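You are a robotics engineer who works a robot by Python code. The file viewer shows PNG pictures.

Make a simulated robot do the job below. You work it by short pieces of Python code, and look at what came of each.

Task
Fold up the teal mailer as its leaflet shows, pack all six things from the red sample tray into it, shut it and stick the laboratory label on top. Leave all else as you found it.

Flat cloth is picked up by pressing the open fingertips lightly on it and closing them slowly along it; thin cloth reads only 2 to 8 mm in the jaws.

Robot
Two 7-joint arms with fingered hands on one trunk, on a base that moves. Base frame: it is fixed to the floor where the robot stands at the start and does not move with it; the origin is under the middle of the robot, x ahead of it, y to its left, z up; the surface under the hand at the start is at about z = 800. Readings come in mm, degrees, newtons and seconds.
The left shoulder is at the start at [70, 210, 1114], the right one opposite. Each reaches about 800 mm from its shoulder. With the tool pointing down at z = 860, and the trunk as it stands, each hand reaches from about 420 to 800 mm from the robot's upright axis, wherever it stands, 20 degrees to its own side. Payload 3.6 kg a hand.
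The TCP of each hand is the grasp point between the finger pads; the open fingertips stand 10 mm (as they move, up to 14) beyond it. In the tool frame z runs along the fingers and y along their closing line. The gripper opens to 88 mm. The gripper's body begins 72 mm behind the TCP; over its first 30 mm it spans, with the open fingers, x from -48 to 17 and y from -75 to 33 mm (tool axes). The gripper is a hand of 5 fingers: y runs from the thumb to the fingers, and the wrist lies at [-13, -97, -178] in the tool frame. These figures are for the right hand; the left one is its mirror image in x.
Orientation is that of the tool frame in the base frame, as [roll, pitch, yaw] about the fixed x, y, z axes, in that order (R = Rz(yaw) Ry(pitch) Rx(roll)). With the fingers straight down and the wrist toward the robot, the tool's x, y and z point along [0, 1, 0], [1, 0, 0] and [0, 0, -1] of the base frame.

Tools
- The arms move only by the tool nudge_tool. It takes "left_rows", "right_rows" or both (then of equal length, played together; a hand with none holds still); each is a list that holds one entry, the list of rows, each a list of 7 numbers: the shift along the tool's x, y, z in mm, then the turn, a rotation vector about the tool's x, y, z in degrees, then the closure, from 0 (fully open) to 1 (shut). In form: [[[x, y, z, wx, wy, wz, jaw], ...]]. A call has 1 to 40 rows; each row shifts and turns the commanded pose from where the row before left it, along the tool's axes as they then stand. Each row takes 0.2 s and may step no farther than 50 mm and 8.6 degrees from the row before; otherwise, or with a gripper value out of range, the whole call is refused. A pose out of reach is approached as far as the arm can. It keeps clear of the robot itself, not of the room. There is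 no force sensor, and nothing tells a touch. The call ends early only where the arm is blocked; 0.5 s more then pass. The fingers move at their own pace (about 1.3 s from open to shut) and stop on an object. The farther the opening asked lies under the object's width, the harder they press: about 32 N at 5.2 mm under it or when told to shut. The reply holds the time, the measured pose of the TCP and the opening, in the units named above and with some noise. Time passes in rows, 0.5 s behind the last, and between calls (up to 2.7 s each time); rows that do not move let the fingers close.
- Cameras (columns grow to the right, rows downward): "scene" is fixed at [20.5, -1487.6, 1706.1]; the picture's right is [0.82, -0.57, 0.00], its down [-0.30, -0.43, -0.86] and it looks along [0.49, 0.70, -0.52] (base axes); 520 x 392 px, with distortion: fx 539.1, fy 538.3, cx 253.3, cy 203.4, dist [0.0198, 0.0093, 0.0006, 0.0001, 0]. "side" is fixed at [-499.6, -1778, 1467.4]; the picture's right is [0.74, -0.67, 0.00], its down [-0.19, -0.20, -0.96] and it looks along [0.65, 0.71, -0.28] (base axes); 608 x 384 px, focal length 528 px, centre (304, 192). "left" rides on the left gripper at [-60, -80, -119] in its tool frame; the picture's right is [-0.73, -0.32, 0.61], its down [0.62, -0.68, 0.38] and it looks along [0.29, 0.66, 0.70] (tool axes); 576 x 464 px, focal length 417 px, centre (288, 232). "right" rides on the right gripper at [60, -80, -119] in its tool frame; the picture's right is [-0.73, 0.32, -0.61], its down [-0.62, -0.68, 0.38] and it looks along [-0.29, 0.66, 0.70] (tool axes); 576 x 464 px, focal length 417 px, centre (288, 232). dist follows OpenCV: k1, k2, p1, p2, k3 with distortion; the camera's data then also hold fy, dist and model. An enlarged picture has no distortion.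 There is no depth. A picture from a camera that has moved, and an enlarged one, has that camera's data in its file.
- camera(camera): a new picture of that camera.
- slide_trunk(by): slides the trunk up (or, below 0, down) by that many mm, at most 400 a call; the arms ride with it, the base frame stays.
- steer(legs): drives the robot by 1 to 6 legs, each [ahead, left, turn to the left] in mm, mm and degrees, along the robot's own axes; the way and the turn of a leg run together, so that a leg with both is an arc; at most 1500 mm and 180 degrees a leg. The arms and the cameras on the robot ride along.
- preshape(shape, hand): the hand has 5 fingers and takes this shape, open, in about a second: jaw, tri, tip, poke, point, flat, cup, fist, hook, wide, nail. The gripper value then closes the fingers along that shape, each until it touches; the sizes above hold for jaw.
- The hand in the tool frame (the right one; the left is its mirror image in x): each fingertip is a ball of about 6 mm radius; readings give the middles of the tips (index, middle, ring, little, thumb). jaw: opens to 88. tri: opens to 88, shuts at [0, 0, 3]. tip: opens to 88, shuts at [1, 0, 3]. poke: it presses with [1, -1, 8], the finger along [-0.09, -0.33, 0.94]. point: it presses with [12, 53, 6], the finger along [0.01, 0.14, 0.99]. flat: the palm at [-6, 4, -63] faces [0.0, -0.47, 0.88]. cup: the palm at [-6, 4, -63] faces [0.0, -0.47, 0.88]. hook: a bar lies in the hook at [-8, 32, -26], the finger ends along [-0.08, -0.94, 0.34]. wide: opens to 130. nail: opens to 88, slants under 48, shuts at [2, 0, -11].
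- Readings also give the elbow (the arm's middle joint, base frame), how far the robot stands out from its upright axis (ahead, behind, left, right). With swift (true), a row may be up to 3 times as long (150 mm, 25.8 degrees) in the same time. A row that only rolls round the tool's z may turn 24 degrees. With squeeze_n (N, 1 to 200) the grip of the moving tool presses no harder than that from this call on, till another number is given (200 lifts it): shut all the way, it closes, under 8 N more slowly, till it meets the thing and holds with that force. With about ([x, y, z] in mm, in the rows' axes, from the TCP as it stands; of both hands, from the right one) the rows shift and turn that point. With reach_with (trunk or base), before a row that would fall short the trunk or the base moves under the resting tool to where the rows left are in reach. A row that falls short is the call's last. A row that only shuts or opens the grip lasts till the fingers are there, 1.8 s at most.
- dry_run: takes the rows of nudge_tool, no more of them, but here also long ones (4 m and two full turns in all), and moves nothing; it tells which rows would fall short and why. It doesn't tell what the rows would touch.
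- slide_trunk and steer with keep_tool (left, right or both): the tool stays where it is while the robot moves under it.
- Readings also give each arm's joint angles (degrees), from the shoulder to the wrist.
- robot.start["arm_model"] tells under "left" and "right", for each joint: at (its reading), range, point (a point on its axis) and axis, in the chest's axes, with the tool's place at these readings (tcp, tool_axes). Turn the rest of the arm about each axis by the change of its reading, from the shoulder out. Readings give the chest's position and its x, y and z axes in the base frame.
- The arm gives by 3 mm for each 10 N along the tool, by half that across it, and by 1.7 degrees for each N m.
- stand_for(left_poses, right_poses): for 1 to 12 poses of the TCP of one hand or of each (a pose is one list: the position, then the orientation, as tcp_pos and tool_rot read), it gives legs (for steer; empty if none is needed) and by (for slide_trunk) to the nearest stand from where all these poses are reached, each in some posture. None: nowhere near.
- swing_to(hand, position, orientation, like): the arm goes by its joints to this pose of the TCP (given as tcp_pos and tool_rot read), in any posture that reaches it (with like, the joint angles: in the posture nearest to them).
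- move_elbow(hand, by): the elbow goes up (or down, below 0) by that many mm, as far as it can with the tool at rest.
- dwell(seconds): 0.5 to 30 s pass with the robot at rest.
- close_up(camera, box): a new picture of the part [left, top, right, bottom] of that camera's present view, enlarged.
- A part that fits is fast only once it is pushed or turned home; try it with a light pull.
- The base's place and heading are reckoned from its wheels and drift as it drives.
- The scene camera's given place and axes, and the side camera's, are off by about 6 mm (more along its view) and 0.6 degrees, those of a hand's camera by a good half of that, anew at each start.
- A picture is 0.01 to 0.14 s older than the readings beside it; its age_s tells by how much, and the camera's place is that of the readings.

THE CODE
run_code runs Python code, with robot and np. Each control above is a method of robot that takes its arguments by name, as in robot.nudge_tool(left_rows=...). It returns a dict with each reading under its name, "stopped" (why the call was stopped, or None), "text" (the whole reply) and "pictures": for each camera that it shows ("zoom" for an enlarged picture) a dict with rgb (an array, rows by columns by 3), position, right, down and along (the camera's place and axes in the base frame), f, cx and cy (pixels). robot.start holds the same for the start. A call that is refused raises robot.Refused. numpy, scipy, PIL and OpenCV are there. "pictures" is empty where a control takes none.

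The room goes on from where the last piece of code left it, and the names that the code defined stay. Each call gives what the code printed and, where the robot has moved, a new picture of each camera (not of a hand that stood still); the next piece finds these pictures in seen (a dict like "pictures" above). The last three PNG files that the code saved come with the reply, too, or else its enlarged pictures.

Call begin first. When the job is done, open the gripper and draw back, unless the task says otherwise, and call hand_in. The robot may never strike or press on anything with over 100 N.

Request:
begin()

```text
The code runs in /workdir/runs/start0.
t: 0.0
left_tcp_pos: [487.1, 331.2, 1084.3]
left_tool_rot: [180.0, 0.0, 89.9]
left_finger_gap: 88.1
left_shape: jaw
left_fingertips: [[-5.7, 48.8, 1.7], [8.1, 50.1, 3.4], [22.8, 50.5, -0.3], [35.4, 47.8, -16.4], [-0.5, -49.8, 0.9]]
left_joint angles: [114.4, 75.7, -89.1, 114.0, 82.5, -80.9, 38.9]
left_elbow: [165.6, 499.8, 1157.9]
right_tcp_pos: [555.8, -116.8, 1048.2]
right_tool_rot: [-179.9, 0.1, 90.0]
right_finger_gap: 87.8
right_shape: jaw
right_fingertips: [[5.2, 49.3, 2.5], [-9.2, 50.5, 2.8], [-23.3, 50.2, -0.4], [-35.6, 48.3, -15.9], [0.2, -49.8, 1.3]]
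right_joint angles: [107.2, 39.5, -91.1, 105.0, 71.5, -80.9, 67.1]
right_elbow: [313.9, -382.6, 1189.7]
trunk travel left (down, up): [-650.0, 290.0]
robot x, y, heading: [0.6, -0.7, 0.1]
stands out: [620.0, 267.0, 567.0, 444.0]
chest position: [3.0, 0.7, 1113.5]
chest axes: [[1.0, 0.0, -0.0027], [0.0, 1.0, -0.0007], [0.0027, 0.0007, 1.0]]
at 0 s; pictures: scene, right, left, side
```

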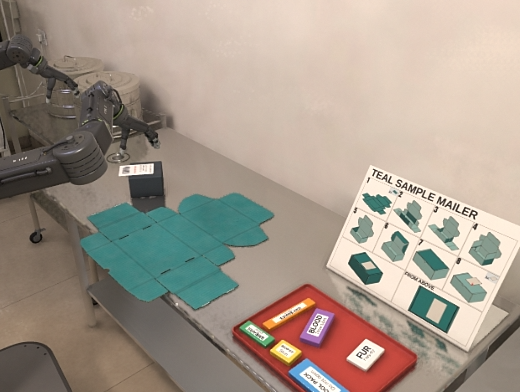

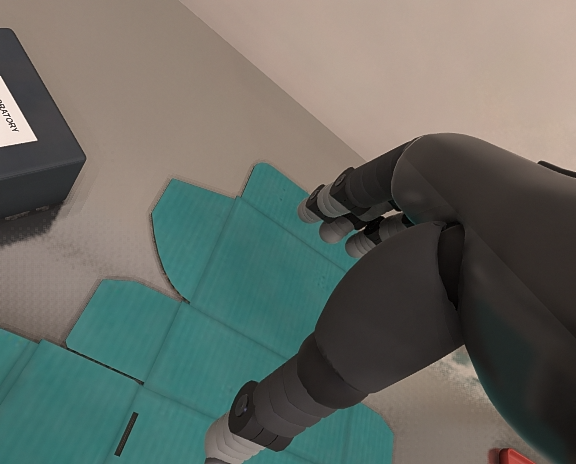

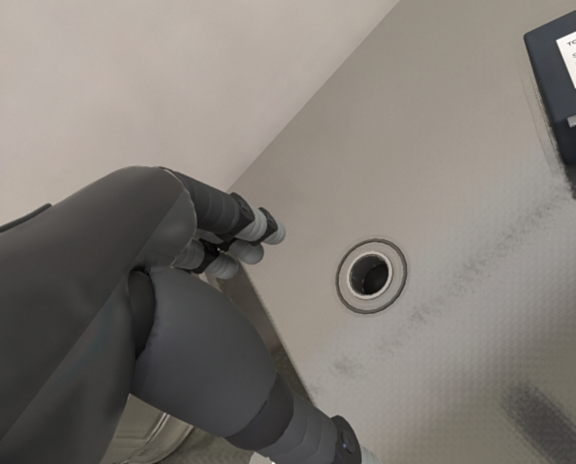

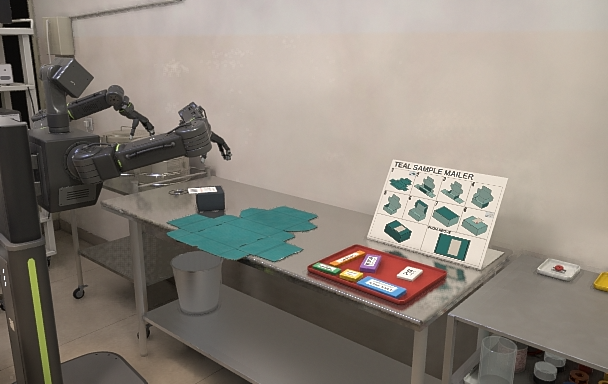

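```python
from PIL import Image
import cv2, json
def save(name, rgb, s=1):
    im=Image.fromarray(np.asarray(rgb).astype(np.uint8))
    if s!=1: im=im.resize((int(im.width*s),int(im.height*s)),Image.LANCZOS)
    im.save(name)
z=robot.close_up(camera="scene", box=[320,155,520,355])
print(z['text']); p=z['pictures']['zoom']; print(p['rgb'].shape, {k:v for k,v in p.items() if k!='rgb'})
save('a.png',p['rgb'])
print(robot.start.keys())
print(robot.start['arm_model'])
```

```text
1.96 times; it has an f, cx and cy of its own
(392, 520, 3) {'position': array([   20.5, -1487.6,  1706.1]), 'right': array([ 0.8209, -0.5711,  0.    ]), 'down': array([-0.2958, -0.4252, -0.8554]), 'along': array([ 0.4885,  0.7022, -0.518 ]), 'f': 1056.2, 'cx': -11.0, 'cy': 94.8, 'age_s': 0.091}
dict_keys(['stopped', 'text', 't', 'left_tcp_pos', 'left_tool_rot', 'left_finger_gap', 'left_shape', 'left_fingertips', 'left_joint angles', 'left_elbow', 'right_tcp_pos', 'right_tool_rot', 'right_finger_gap', 'right_shape', 'right_fingertips', 'right_joint angles', 'right_elbow', 'trunk travel left (down, up)', 'robot x, y, heading', 'stands out', 'chest position', 'chest axes', 'pictures', 'arm_model'])
{'left': {'at': [114.42, 75.72, -89.1, 114.01, 82.46, -80.93, 38.9], 'range': [[-66.0, 170.0], [-23.0, 147.0], [-147.0, 147.0], [2.0, 144.0], [-164.0, 164.0], [-81.0, 81.0], [-172.0, 172.0]], 'point': [[67.0, 141.5, 0.4], [67.0, 209.5, 0.5], [87.7, 298.6, 10.0], [161.3, 499.5, 44.3], [243.6, 464.6, 83.6], [383.8, 341.9, 150.7], [417.0, 341.9, 106.9]], 'axis': [[0.0, -1.0, -0.0007], [-0.4159, -0.0007, 0.9094], [-0.2243, -0.969, -0.1033], [0.4296, -0.0032, -0.903], [-0.7078, 0.6198, -0.3389], [-0.4995, -0.7784, -0.3803], [-0.6048, -0.0009, 0.7964]], 'slides': [False, False, False, False, False, False, False],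 'tcp': [481.3, 329.5, -26.8], 'tool_axes': [[-0.0007, 1.0, 0.0007], [1.0, 0.0007, 0.0038], [0.0038, 0.0007, -1.0]]}, 'right': {'at': [107.21, 39.5, -91.06, 104.96, 71.46, -80.94, 67.12], 'range': [[-66.0, 170.0], [-23.0, 147.0], [-147.0, 147.0], [2.0, 144.0], [-164.0, 164.0], [-81.0, 81.0], [-172.0, 172.0]], 'point': [[67.0, -143.2, 0.2], [67.0, -211.1, 0.2], [134.8, -269.7, 21.3], [310.8, -383.9, 75.7], [373.6, -311.2, 93.4], [453.1, -131.1, 114.7], [486.4, -131.1, 70.9]], 'axis': [[0.0, -1.0, -0.0007], [0.2983, 0.0007, -0.9545], [0.7365, -0.6363, 0.2297], [-0.287, 0.0136, 0.9578], [0.4017, 0.9094, 0.1075], [0.7332, -0.3897, 0.5572], [0.605, -0.0001, -0.7962]], 'slides': [False, False, False, False, False, False, False], 'tcp': [550.7, -118.5, -62.7], 'tool_axes': [[0.0009, 1.0, 0.0005], [1.0, -0.0009, 0.004], [0.004, 0.0005, -1.0]]}}
at 0 s; pictures: a.png
```

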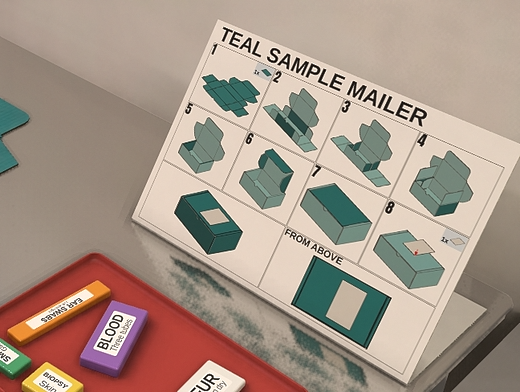

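```python
def zoom(cam, box, name=None, s=1):
    z=robot.close_up(camera=cam, box=list(box)); p=z['pictures']['zoom']
    if name: save(name,p['rgb'],s)
    return p
a=zoom('scene',[352,175,438,240],'a.png',2)
a=zoom('scene',[424,200,510,265],'b.png',2)
a=zoom('scene',[345,205,431,270],'c.png',2)
```

```text
at 0 s; pictures: a.png, b.png, c.png
```

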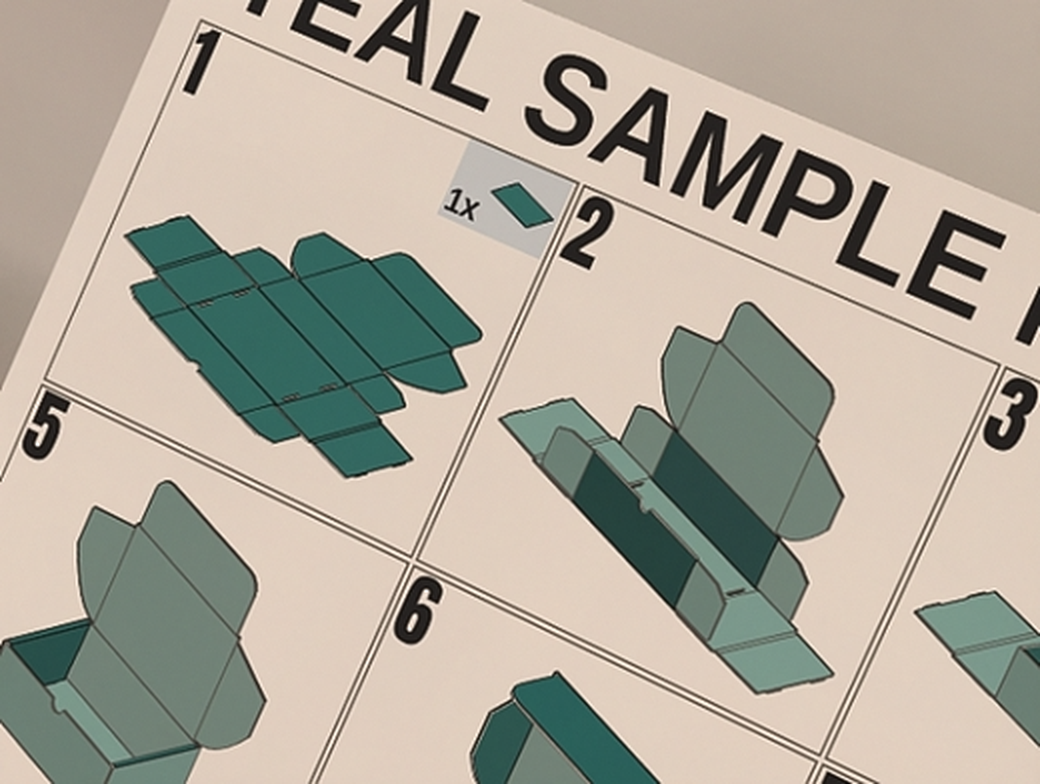

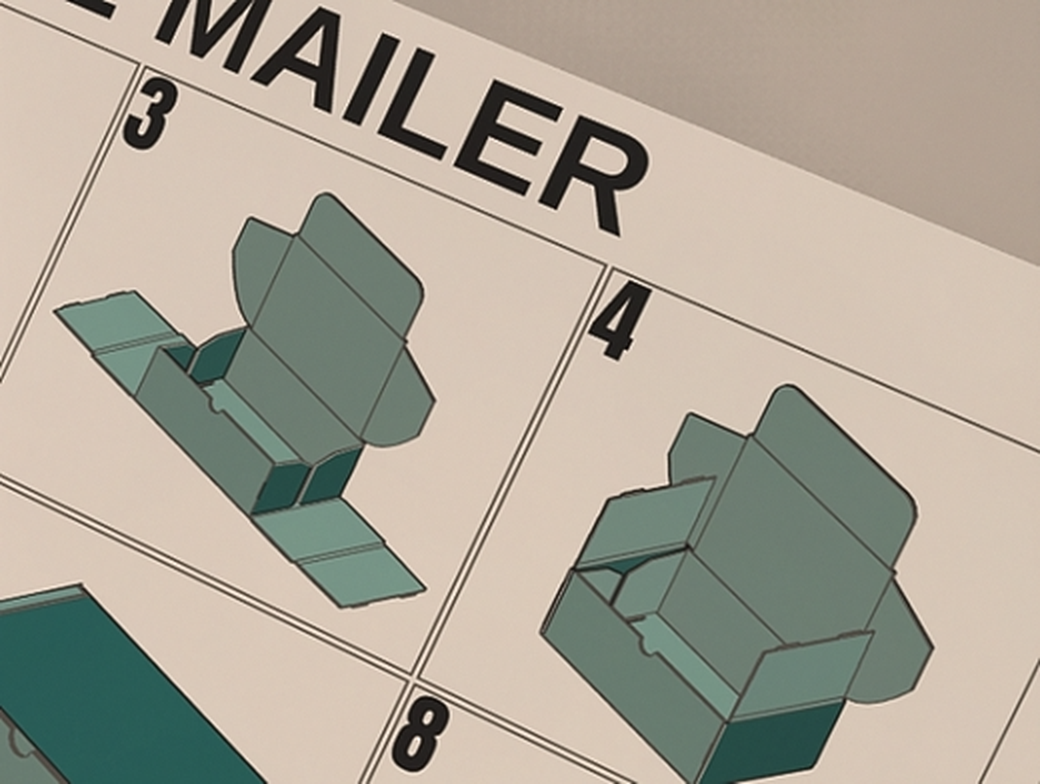

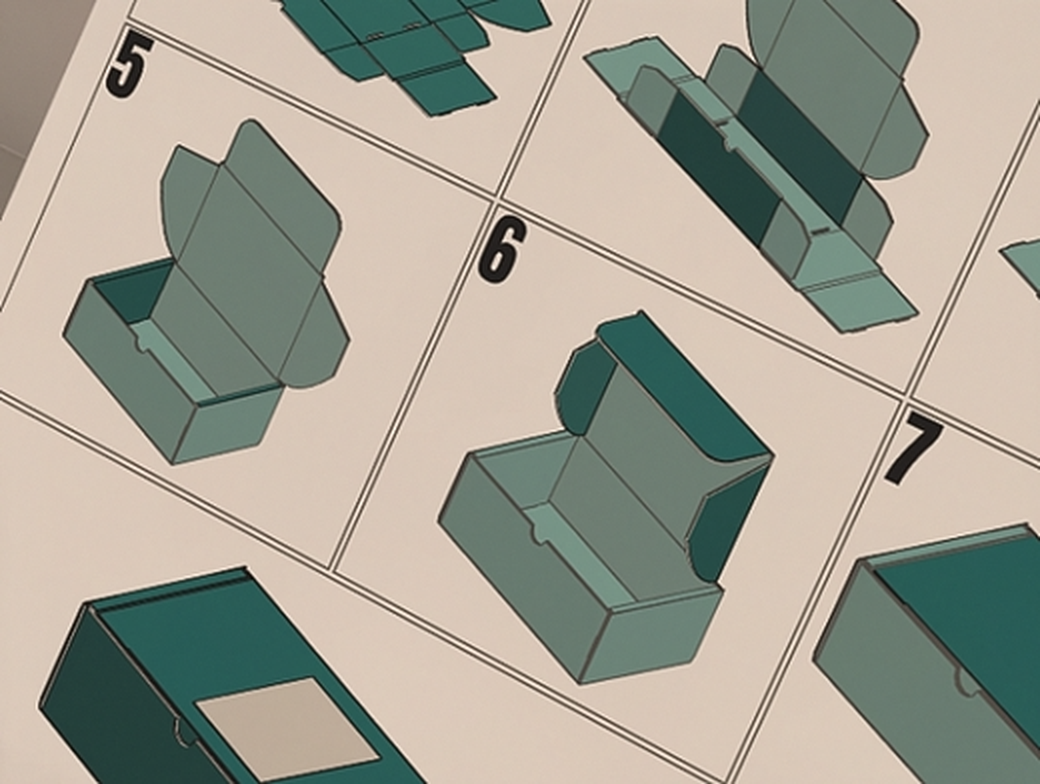

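```python
a=zoom('scene',[415,240,501,305],'a.png',2)
a=zoom('scene',[340,245,480,345],'b.png',2)
a=zoom('scene',[70,150,290,320],'c.png',2)
```

```text
at 0 s; pictures: a.png, b.png, c.png
```

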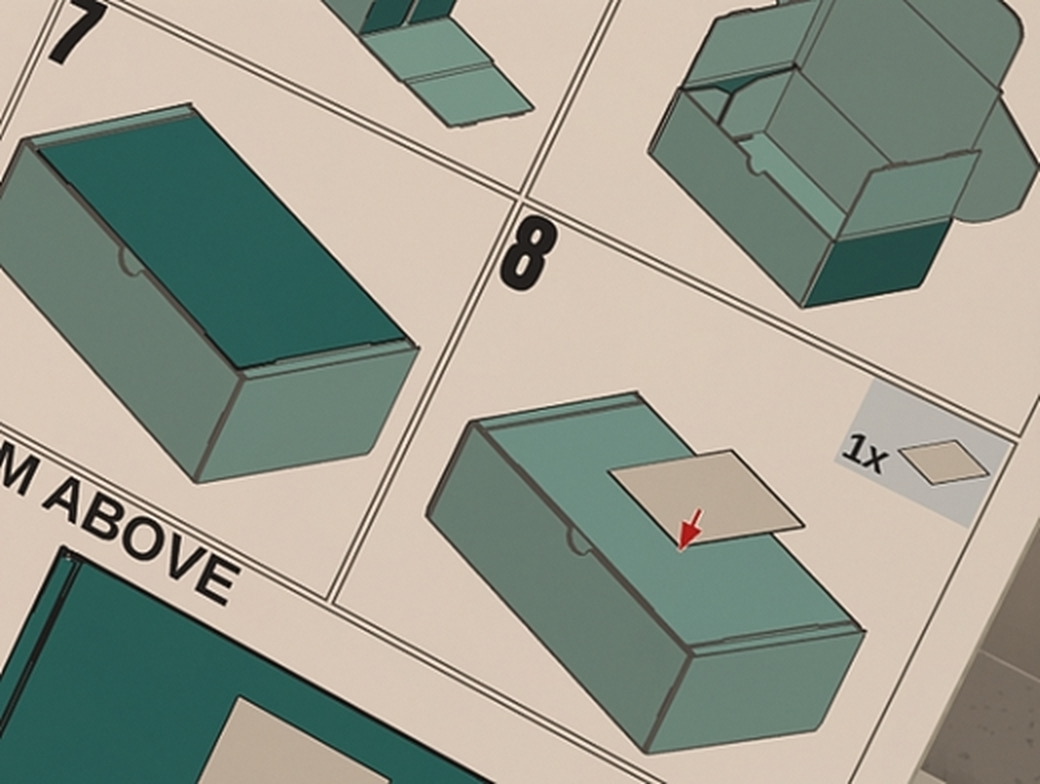

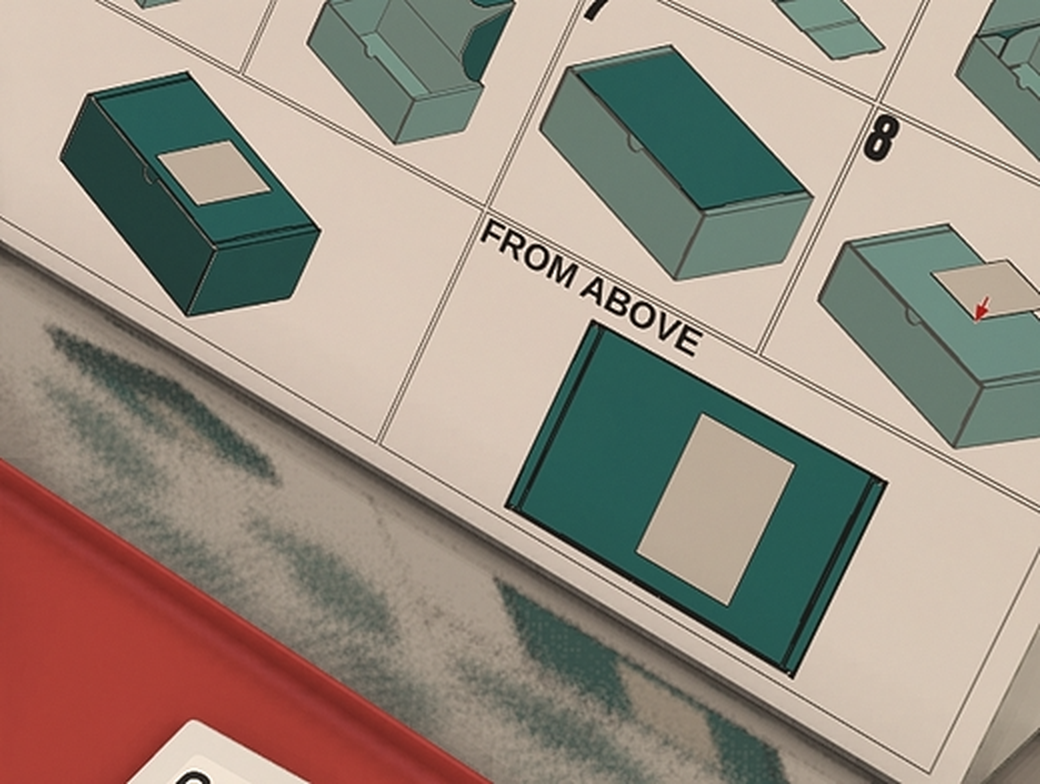

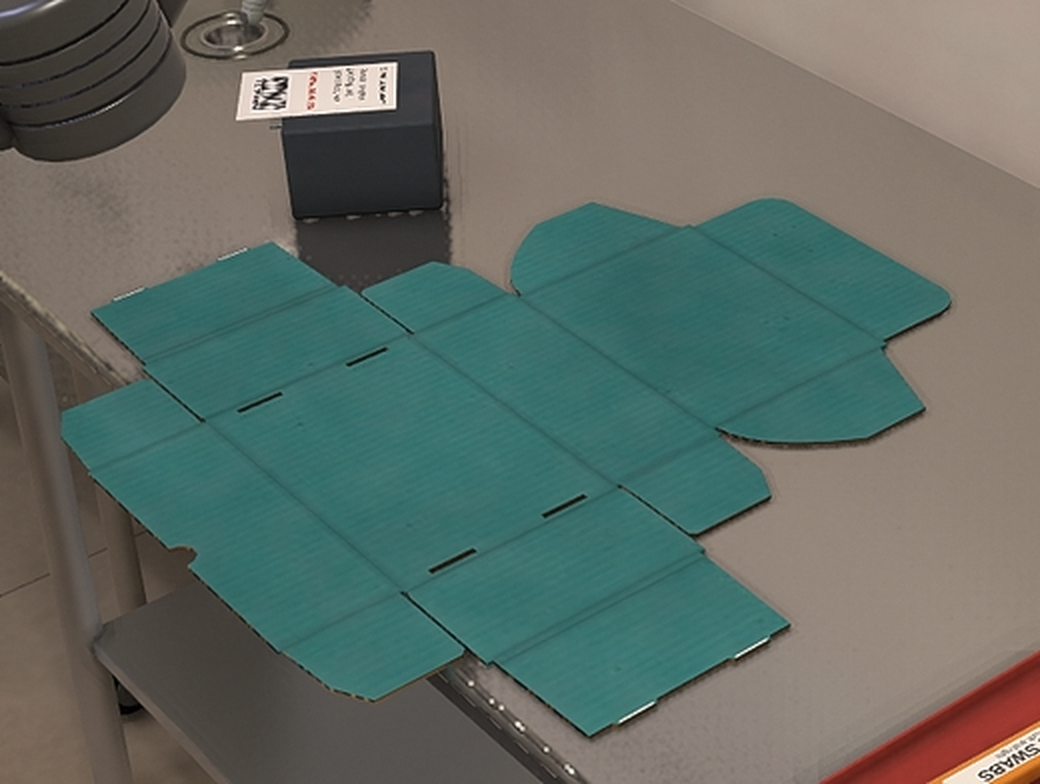

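```python
a=zoom('scene',[225,260,425,392],'a.png',2)
a=zoom('scene',[100,145,186,210],'b.png',2)
a=zoom('side',[155,170,335,285],'c.png',2)
```

```text
at 0 s; pictures: a.png, b.png, c.png
```

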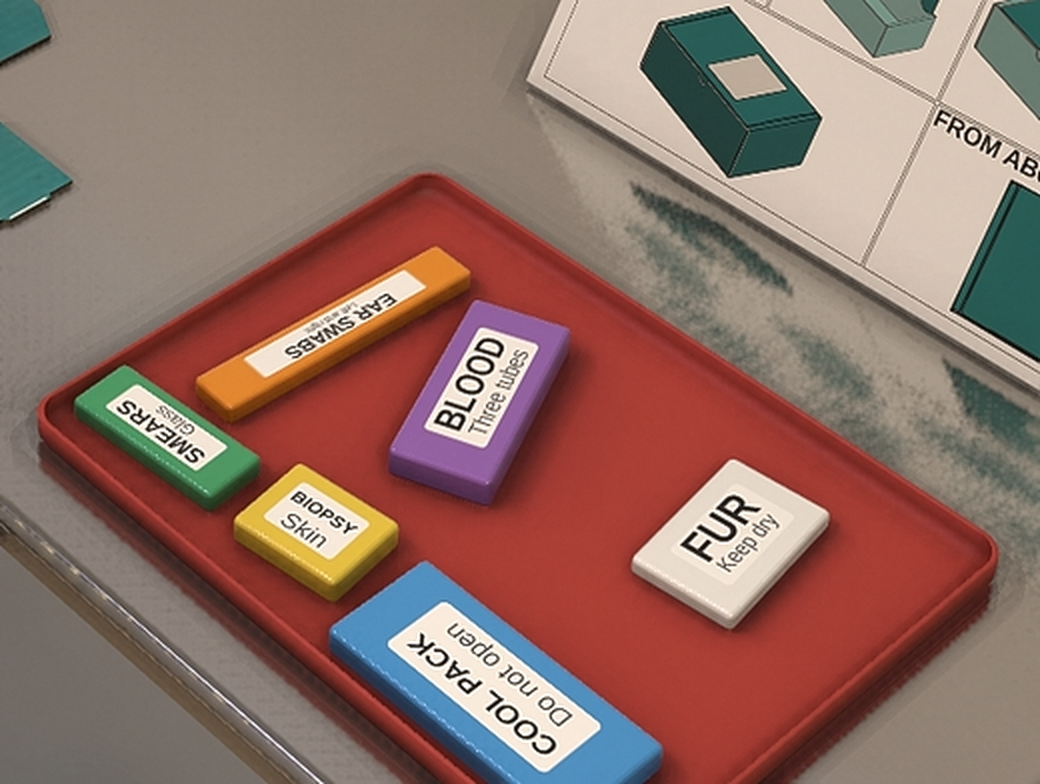

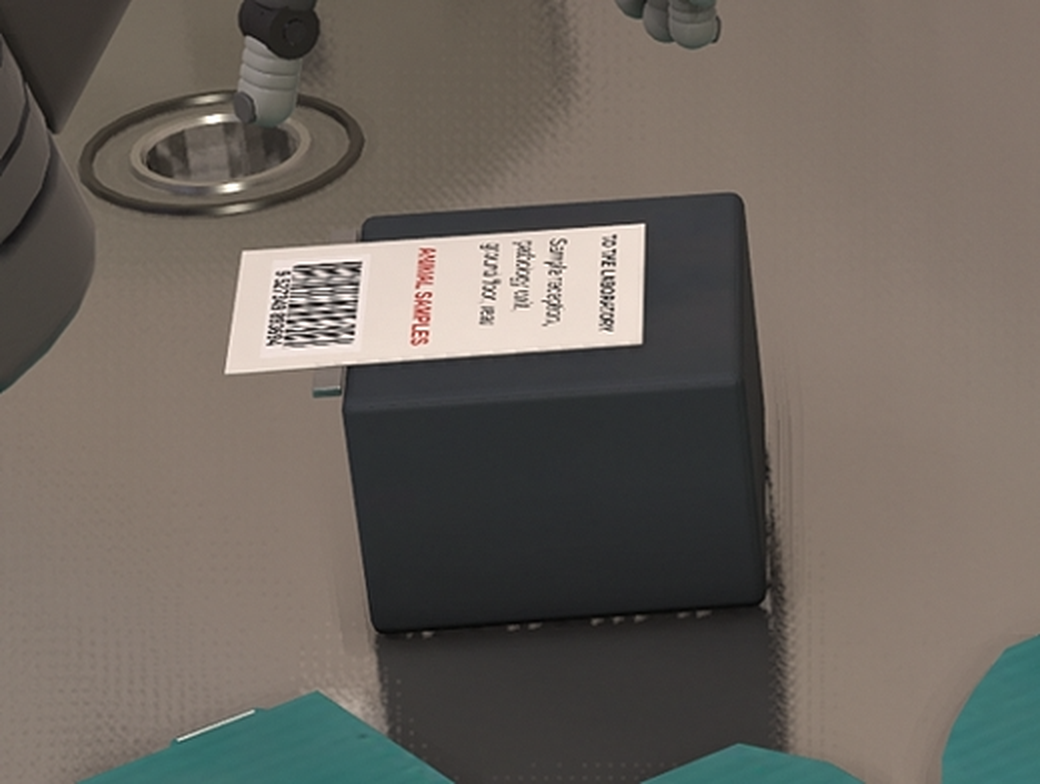

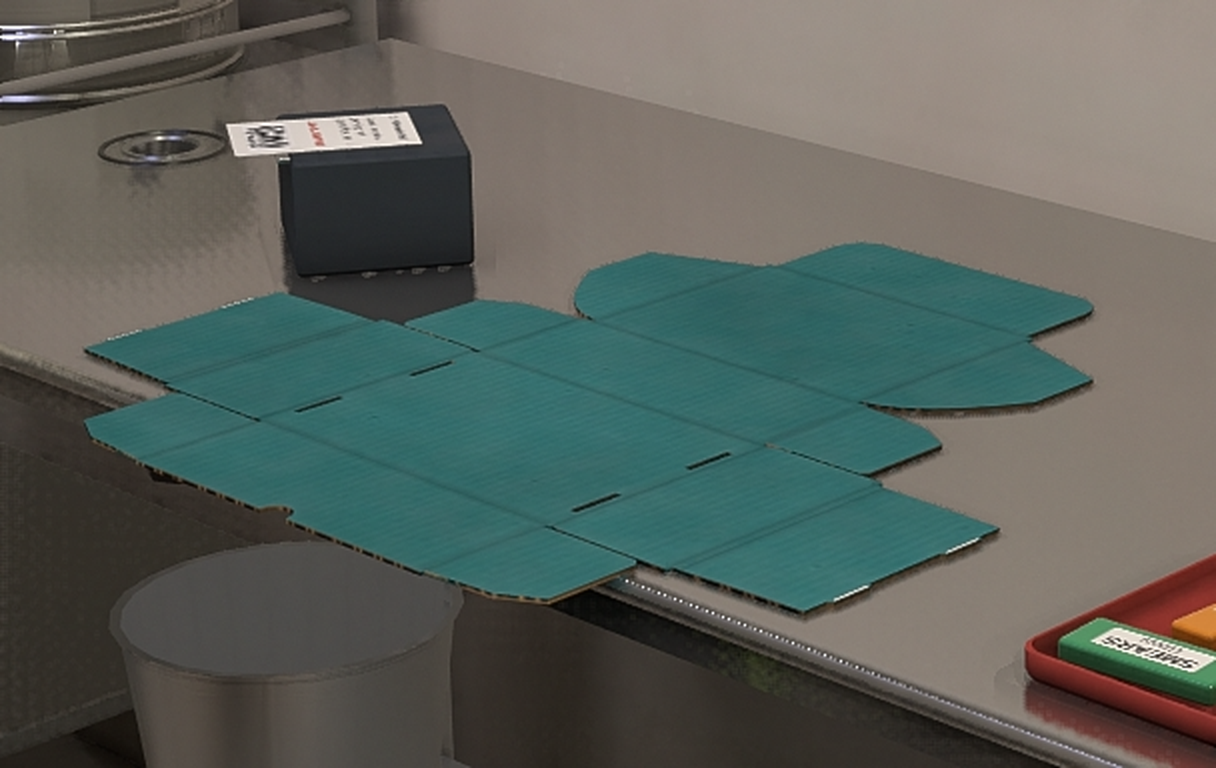

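```python
from scipy.spatial.transform import Rotation as Rot
from PIL import ImageDraw
def ray(p,u,v):
    d=np.array(p['along'])+np.array(p['right'])*(u-p['cx'])/p['f']+np.array(p['down'])*(v-p['cy'])/p.get('fy',p['f'])
    return np.array(p['position'],float), d/np.linalg.norm(d)
def onz(p,u,v,z):
    o,d=ray(p,u,v); return o+d*(z-o[2])/d[2]
def proj(p,P):
    P=np.asarray(P,float)-np.array(p['position'])
    w=P@np.array(p['along'])
    return np.stack([p['cx']+p['f']*(P@np.array(p['right']))/w, p['cy']+p.get('fy',p['f'])*(P@np.array(p['down']))/w],-1)
def tri(obs):
    A=np.zeros((3,3));b=np.zeros(3);rs=[]
    for p,u,v in obs:
        o,d=ray(p,u,v);M=np.eye(3)-np.outer(d,d);A+=M;b+=M@o;rs.append((o,M))
    X=np.linalg.solve(A,b)
    return X,[round(float(np.linalg.norm(M@(X-o))),1) for o,M in rs]
def ortho(p,xr,yr,z,s=2,name=None,grid=50):
    # picture: up=+x, left=+y
    xs=np.arange(xr[1],xr[0],-1/s); ys=np.arange(yr[1],yr[0],-1/s)
    X,Y=np.meshgrid(xs,ys,indexing='ij')
    uv=proj(p,np.stack([X,Y,np.full_like(X,z)],-1)).astype(np.float32)
    im=cv2.remap(np.ascontiguousarray(p['rgb']),uv[...,0],uv[...,1],cv2.INTER_CUBIC)
    if name:
        I=Image.fromarray(im);d=ImageDraw.Draw(I)
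        if grid:
            for x in range(int(np.ceil(xr[0]/grid)*grid),int(xr[1]),grid):
                for y in range(int(np.ceil(yr[0]/grid)*grid),int(yr[1]),grid):
                    u=(yr[1]-y)*s;v=(xr[1]-x)*s
                    d.line([u-4,v,u+4,v],fill=(255,255,0));d.line([u,v-4,u,v+4],fill=(255,255,0))
                d.text((2,(xr[1]-x)*s-5),str(x),fill=(255,255,0))
            for y in range(int(np.ceil(yr[0]/grid)*grid),int(yr[1]),grid):
                d.text(((yr[1]-y)*s-10,2),str(y),fill=(255,255,0))
        I.save(name)
    return im
S0=zoom('scene',[70,150,290,320]); D0=zoom('side',[155,170,335,285])
o=ortho(S0,(330,900),(-450,200),802,1.8,'a.png')
o=ortho(D0,(330,900),(-450,200),802,1.8,'b.png')
o=ortho(robot.start['pictures']['right'],(330,900),(-450,200),802,1.8,'c.png')
```

```text
at 0 s; pictures: a.png, b.png, c.png
```

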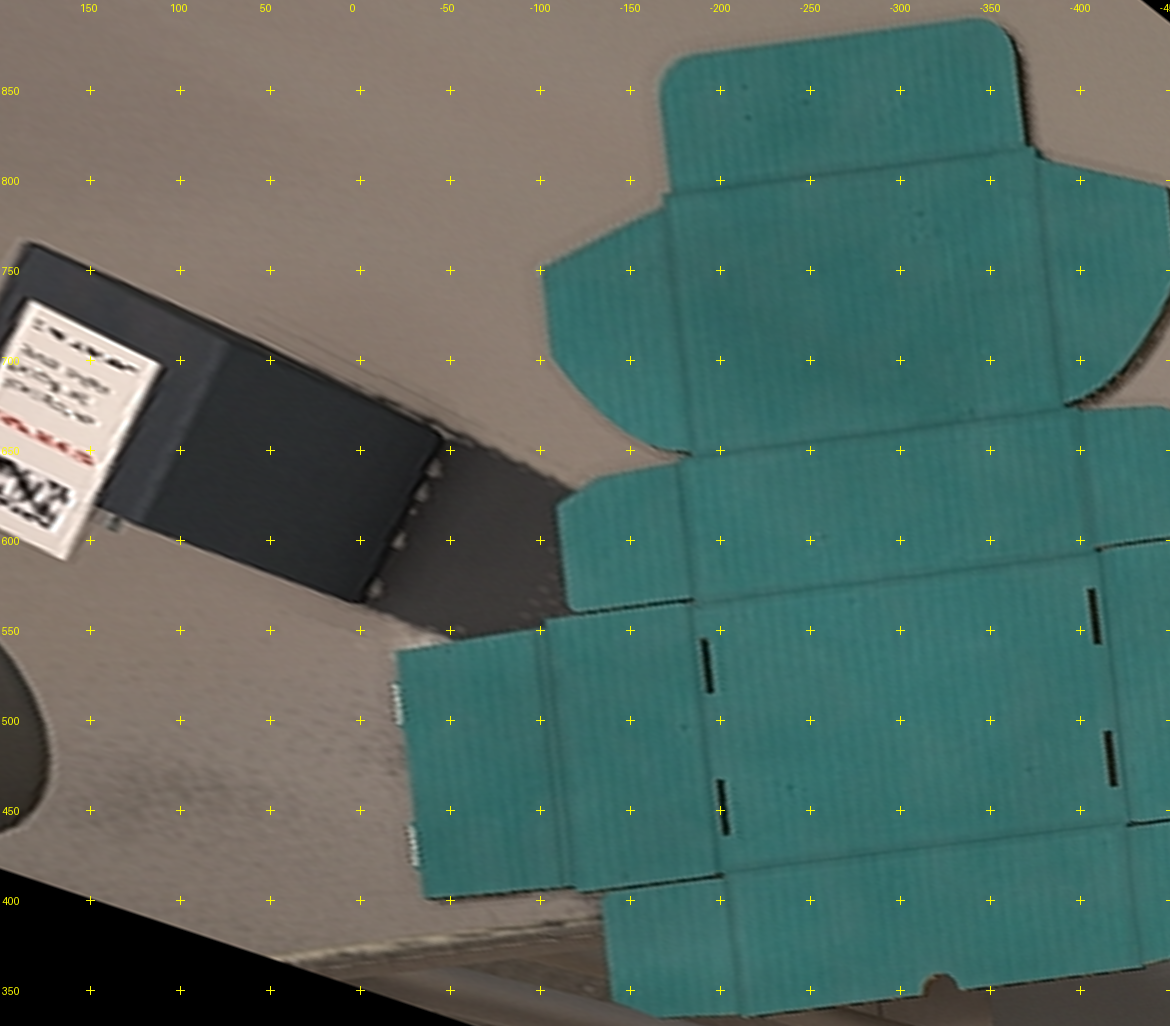

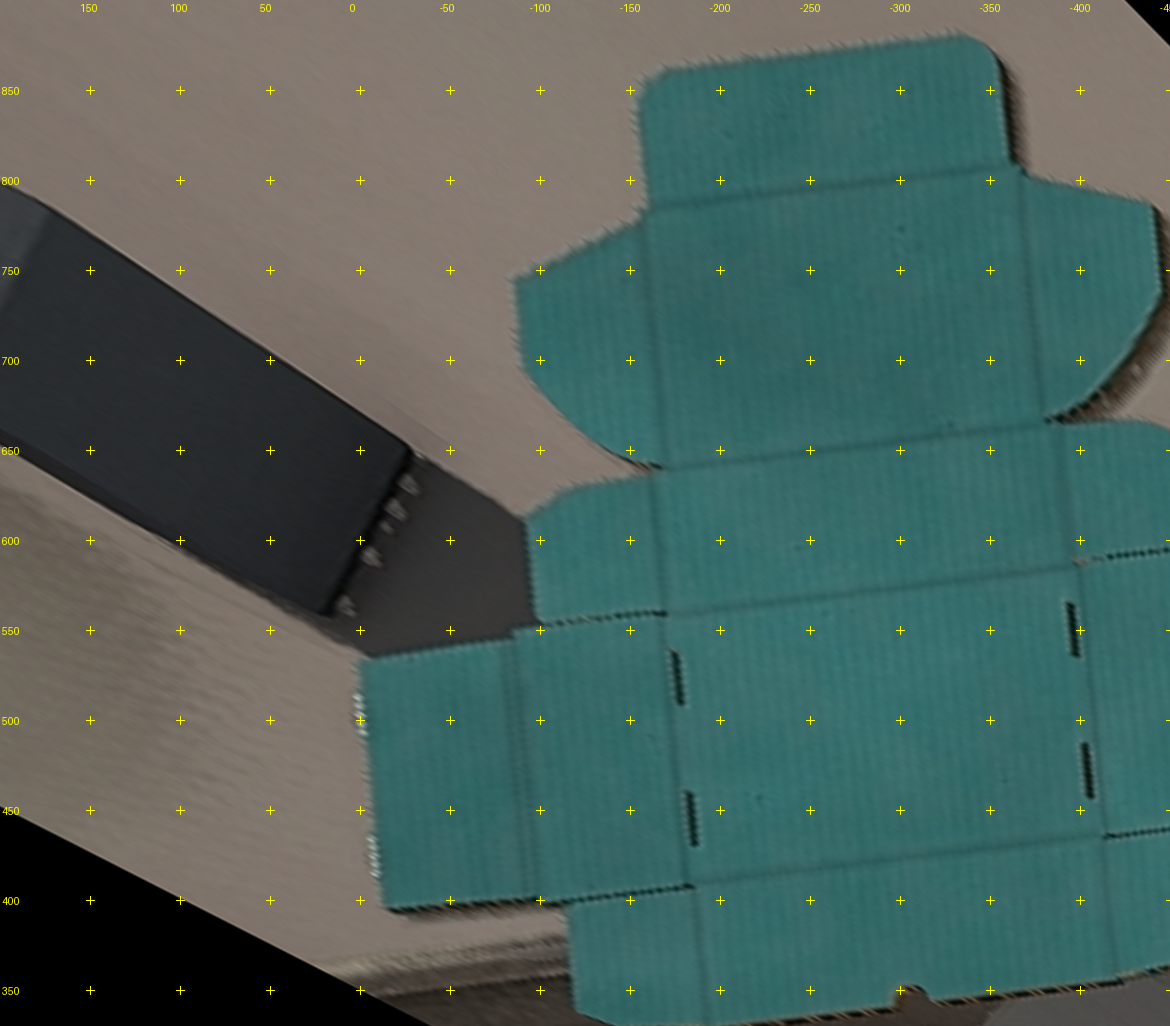

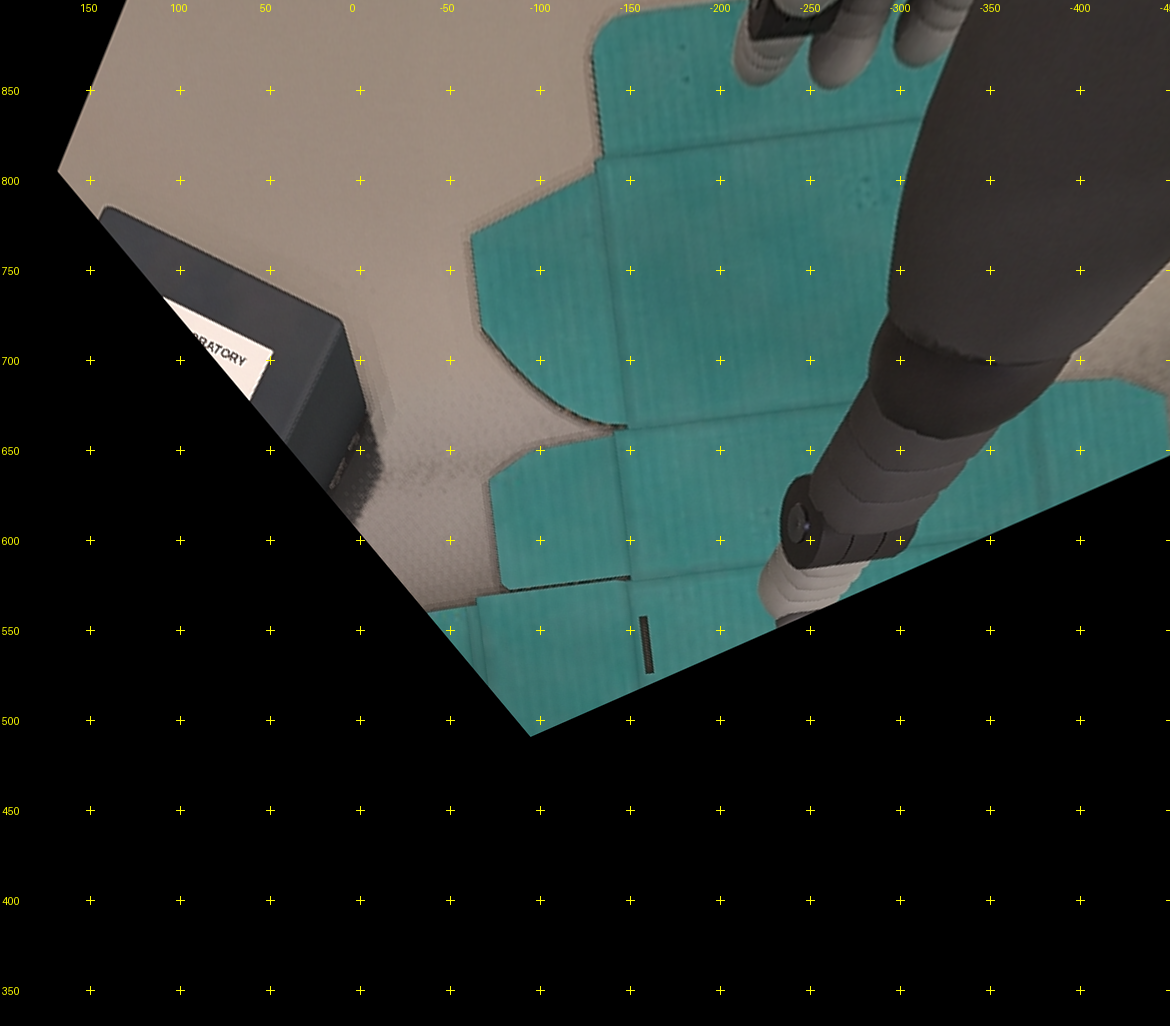

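```python
import time
lib = r'''
import numpy as np, cv2, time
from scipy.spatial.transform import Rotation as Rot, Slerp
from PIL import Image, ImageDraw
def Rrpy(r): return Rot.from_euler('xyz',r,degrees=True).as_matrix()
def rpy(R): return Rot.from_matrix(R).as_euler('xyz',degrees=True)
def Rv(ax,deg):
    ax=np.array(ax,float); return Rot.from_rotvec(ax/np.linalg.norm(ax)*np.radians(deg)).as_matrix()
def unit(a):
    a=np.array(a,float); return a/np.linalg.norm(a)
def ang(Ra,Rb): return np.degrees(Rot.from_matrix(Ra.T@Rb).magnitude())
def meas(h,r=None):
    r=r or ST['last']; return np.array(r[h+'_tcp_pos'],float),Rrpy(r[h+'_tool_rot'])
def sync(h=None):
    for k in ([h] if h else ['left','right']): CMD[k]=meas(k)
def upd(r):
    if 'left_tcp_pos' in r: ST['last']=r
    if r.get('stopped'): print('STOPPED:',r['stopped'])
    return r
def dens(start,wps,step=25,astep=6):
    # wps: list of (p,R,jaw); start (p,R,jaw)
    out=[];p0,R0,j0=start
    for w in wps:
        p,R,j=w[:3]
        p=p0 if p is None else np.array(p,float); R=R0 if R is None else R; j=j0 if j is None else j
        st=w[3] if len(w)>3 else step
        n=max(1,int(np.ceil(np.linalg.norm(p-p0)/st-1e-6)),int(np.ceil(ang(R0,R)/astep-1e-6)))
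        rv=Rot.from_matrix(R0.T@R).as_rotvec()
        for i in range(1,n+1):
            t=i/n; out.append((p0+(p-p0)*t,R0@Rot.from_rotvec(rv*t).as_matrix(),j0+(j-j0)*t))
        p0,R0,j0=p,R,j
    return out
def torows(c,poses):
    p0,R0=c;rows=[]
    for p,R,j in poses:
        rows.append([float(x) for x in list(R0.T@(p-p0))+list(np.degrees(Rot.from_matrix(R0.T@R).as_rotvec()))+[min(1,max(0,j))]])
        p0,R0=p,R
    return rows
def play(left=None,right=None,**kw):
    P={h:list(v) for h,v in (('left',left),('right',right)) if v}
    n=max(len(v) for v in P.values())
    for h in P: P[h]+= [P[h][-1]]*(n-len(P[h]))
    for i in range(0,n,40):
        args={h+'_rows':[torows(CMD[h],P[h][i:i+40])] for h in P}
        r=upd(robot.nudge_tool(**args,**kw))
        for h in P:
            l=P[h][i:i+40][-1]; CMD[h]=(np.array(l[0]),l[1]); JAW[h]=l[2]
        bad=bool(r.get('stopped'))
        for h in P:
            p,R=meas(h)
            if np.linalg.norm(p-CMD[h][0])>12 or ang(R,CMD[h][1])>6:
                print('OFF',h,np.round(p-CMD[h][0],1),round(ang(R,CMD[h][1]),1)); bad=True
        if bad:
            print(r['text'][:700])
            for h in P: sync(h)
            raise RuntimeError('move ended short')
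    return r
def cur(h): return (CMD[h][0],CMD[h][1],JAW[h])
def go(h,wps,step=25,astep=6,**kw):
    return play(**{h:dens(cur(h),wps,step,astep)},**kw)
def go2(lw,rw,step=25,astep=6,**kw):
    return play(left=dens(cur('left'),lw,step,astep),right=dens(cur('right'),rw,step,astep),**kw)
def dry(h,wps,step=45,astep=8):
    ps=[];p0,R0,j0=cur(h)
    for w in wps:
        p0=p0 if w[0] is None else np.array(w[0],float);R0=R0 if w[1] is None else w[1];ps.append((p0,R0,j0))
    r=robot.dry_run(**{h+'_rows':[torows(CMD[h],ps)]}); return r['text']
def shape(h,s):
    r=upd(robot.preshape(shape=s,hand=h)); JAW[h]=0; return r
def swing(h,p,R,like=None):
    kw={} if like is None else {'like':[float(x) for x in like]}
    r=upd(robot.swing_to(hand=h,position=[float(x) for x in p],orientation=[float(x) for x in rpy(R)],**kw))
    m=meas(h)
    if np.linalg.norm(m[0]-p)<3 and ang(m[1],R)<1.5: CMD[h]=(np.array(p,float),R)
    else: sync(h); print('swing off',m[0]-p,ang(m[1],R))
    return r
'''
open('lib.py','w').write(lib); exec(lib)
ST={'last':robot.start}; CMD={}; JAW={'left':0,'right':0}; sync()
r=upd(robot.steer(legs=[[-48,-337,0],[0,0,6.7]])); sync(); print(r['text'])
```

```text
t: 2.9
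left_tcp_pos: [395.8, 55.0, 1084.4]
left_tool_rot: [-179.8, 0.2, 96.8]
left_finger_gap: 88.1
left_shape: jaw
left_fingertips: [[-5.7, 48.8, 1.7], [8.1, 50.1, 3.4], [22.8, 50.5, -0.3], [35.4, 47.8, -16.4], [-0.5, -49.8, 0.9]]
left_joint angles: [114.4, 75.7, -89.1, 113.9, 82.5, -80.9, 38.8]
left_elbow: [56.3, 183.6, 1155.8]
right_tcp_pos: [517.5, -383.3, 1048.7]
right_tool_rot: [-179.8, 0.2, 96.6]
right_finger_gap: 87.8
right_shape: jaw
right_fingertips: [[5.2, 49.3, 2.5], [-9.2, 50.5, 2.8], [-23.3, 50.2, -0.4], [-35.6, 48.3, -15.9], [0.2, -49.8, 1.3]]
right_joint angles: [107.2, 39.5, -91.1, 104.9, 71.5, -81.0, 67.1]
right_elbow: [308.6, -674.9, 1188.1]
trunk travel left (down, up): [-650.0, 290.0]
robot x, y, heading: [-50.8, -334.3, 6.9]
stands out: [620.0, 267.0, 566.0, 445.0]
chest position: [-45.5, -330.4, 1113.9]
chest axes: [[0.993, 0.1182, -0.0029], [-0.1182, 0.993, -0.0003], [0.0028, 0.0006, 1.0]]
at 3 s; pictures: scene, right, left, side
```

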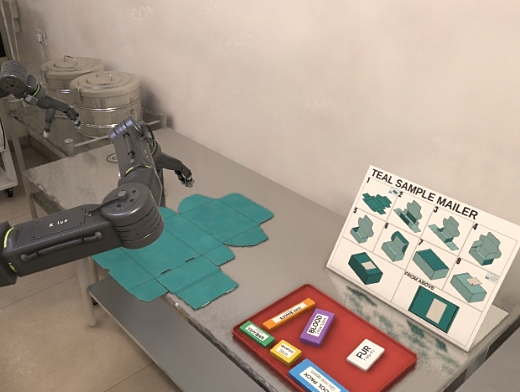

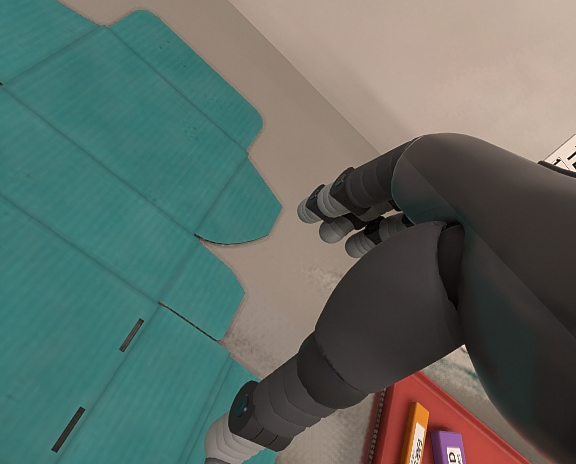

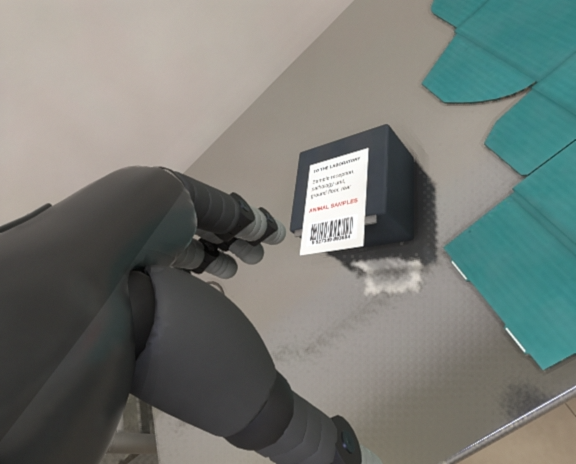

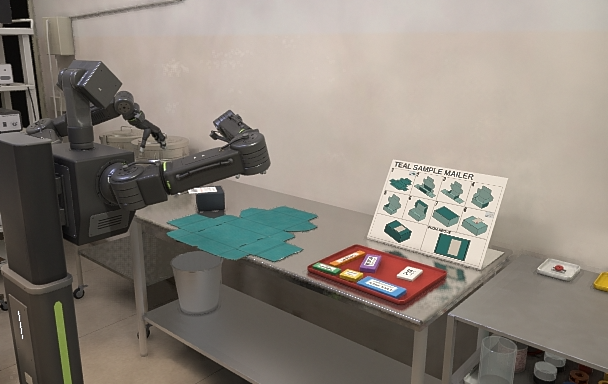

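```python
lib2 = r'''
from scipy.optimize import least_squares
AM=robot.start['arm_model']
def rod(a,t):
    K=np.array([[0,-a[2],a[1]],[a[2],0,-a[0]],[-a[1],a[0],0]]);return np.eye(3)+np.sin(t)*K+(1-np.cos(t))*K@K
_A={h:dict(at=np.array(AM[h]['at']),rng=np.array(AM[h]['range']),pt=np.array(AM[h]['point']),ax=np.array([unit(a) for a in AM[h]['axis']]),tcp=np.array(AM[h]['tcp']),R=np.array(AM[h]['tool_axes']).T) for h in ('left','right')}
def chest(dz=0):
    r=ST['last'];return np.array(r['chest position'])+[0,0,dz],np.array(r['chest axes']).T
def fkc(h,q):
    m=_A[h];R=np.eye(3);t=np.zeros(3);pts=[];axs=[]
    for i in range(7):
        pts.append(R@m['pt'][i]+t);axs.append(R@m['ax'][i])
        Ri=rod(m['ax'][i],np.radians(q[i]-m['at'][i]));t=t+R@(m['pt'][i]-Ri@m['pt'][i]);R=R@Ri
    return R@m['tcp']+t,R@m['R'],np.array(pts),np.array(axs)
def fk(h,q,ch=None):
    c,C=ch or chest();p,R,pts,_=fkc(h,q);return c+C@p,C@R,pts@C.T+c
def ik(h,p,R,q0=None,ch=None,it=60,marg=2):
    c,C=ch or chest();pc=C.T@(np.array(p)-c);Rc=C.T@R;m=_A[h]
    q=np.array(ST['last'][h+'_joint angles'] if q0 is None else q0,float)
    lo=m['rng'][:,0]+marg;hi=m['rng'][:,1]-marg;q=np.clip(q,lo,hi)
    for k in range(it):
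        P,Rr,pts,axs=fkc(h,q)
        e=np.r_[pc-P,200*Rot.from_matrix(Rc@Rr.T).as_rotvec()]
        if np.linalg.norm(e)<0.3:break
        J=np.vstack([np.cross(axs,P-pts).T,200*axs.T]);free=np.ones(7,bool)
        for _ in range(3):
            Jf=J*free;dq=np.degrees(Jf.T@np.linalg.solve(Jf@Jf.T+25*np.eye(6),e))
            bad=((q<=lo)&(dq<0))|((q>=hi)&(dq>0))
            if not bad.any():break
            free&=~bad
        dq*=min(1,15/max(1e-9,np.abs(dq).max()));q=np.clip(q+dq,lo,hi)
    return q,float(np.linalg.norm(e))
def iks(h,p,R,ch=None,n=12,seed=0):
    rs=np.random.RandomState(seed);m=_A[h];out=[]
    for i in range(n):
        q0=None if i==0 else m['rng'][:,0]+(m['rng'][:,1]-m['rng'][:,0])*(0.15+0.7*rs.rand(7))
        q,e=ik(h,p,R,q0,ch)
        if e<1: out.append((float(np.min(np.minimum(q-m['rng'][:,0],m['rng'][:,1]-q))),q))
    out.sort(key=lambda x:-x[0]);return out
'''
open('lib2.py','w').write(lib2); exec(lib2)
for h in ('left','right'):
    p,R,pts=fk(h,ST['last'][h+'_joint angles']); print(p-meas(h)[0],ang(R,meas(h)[1])); print(np.round(pts))
    print('wrist in tool',np.round((pts[5]-p)@R),np.round((pts[6]-p)@R), np.round(fkc(h,ST['last'][h+'_joint angles'])[3][6]@fkc(h,ST['last'][h+'_joint angles'])[1],2))
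V0={k:seen[k] for k in seen}
r=upd(robot.slide_trunk(by=150)); sync(); print(r['text'])
```

```text
[-2.12647307 -1.05573207  1.20898998] 0.30709888033285454
[[   4. -182. 1114.]
 [  -4. -114. 1114.]
 [   6.  -24. 1124.]
 [  56.  185. 1158.]
 [ 142.  160. 1197.]
 [ 296.   55. 1263.]
 [ 329.   59. 1220.]]
wrist in tool [  13.  -97. -178.] [  13.  -64. -134.] [ 0.  -0.6 -0.8]
[-2.2099641  -0.16045909  0.56440037] 0.24031252086488494
[[  38. -465. 1114.]
 [  46. -532. 1114.]
 [ 120. -582. 1135.]
 [ 309. -675. 1189.]
 [ 363. -595. 1206.]
 [ 421. -407. 1227.]
 [ 453. -403. 1183.]]
wrist in tool [ -13.  -97. -178.] [ -13.  -64. -134.] [0.  0.6 0.8]
t: 5.5
left_tcp_pos: [395.5, 55.6, 1233.0]
left_tool_rot: [-179.8, 0.2, 96.8]
left_finger_gap: 88.1
left_shape: jaw
left_fingertips: [[-5.7, 48.8, 1.7], [8.1, 50.1, 3.4], [22.8, 50.5, -0.3], [35.4, 47.8, -16.4], [-0.5, -49.8, 0.9]]
left_joint angles: [114.7, 75.8, -89.3, 113.9, 82.7, -81.0, 38.8]
left_elbow: [53.2, 186.5, 1306.4]
right_tcp_pos: [518.3, -381.1, 1198.0]
right_tool_rot: [-179.8, 0.2, 96.6]
right_finger_gap: 87.8
right_shape: jaw
right_fingertips: [[5.2, 49.3, 2.5], [-9.2, 50.5, 2.8], [-23.3, 50.2, -0.4], [-35.6, 48.3, -15.9], [0.2, -49.8, 1.3]]
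right_joint angles: [107.2, 39.4, -90.9, 104.9, 71.6, -81.2, 67.0]
right_elbow: [307.9, -674.8, 1336.8]
trunk travel left (down, up): [-800.0, 140.0]
robot x, y, heading: [-50.8, -334.3, 6.9]
stands out: [621.0, 267.0, 567.0, 444.0]
chest position: [-44.5, -329.6, 1262.5]
chest axes: [[0.993, 0.1178, -0.0028], [-0.1178, 0.993, -0.0008], [0.0027, 0.0012, 1.0]]
at 6 s; pictures: scene, right, left, side
```

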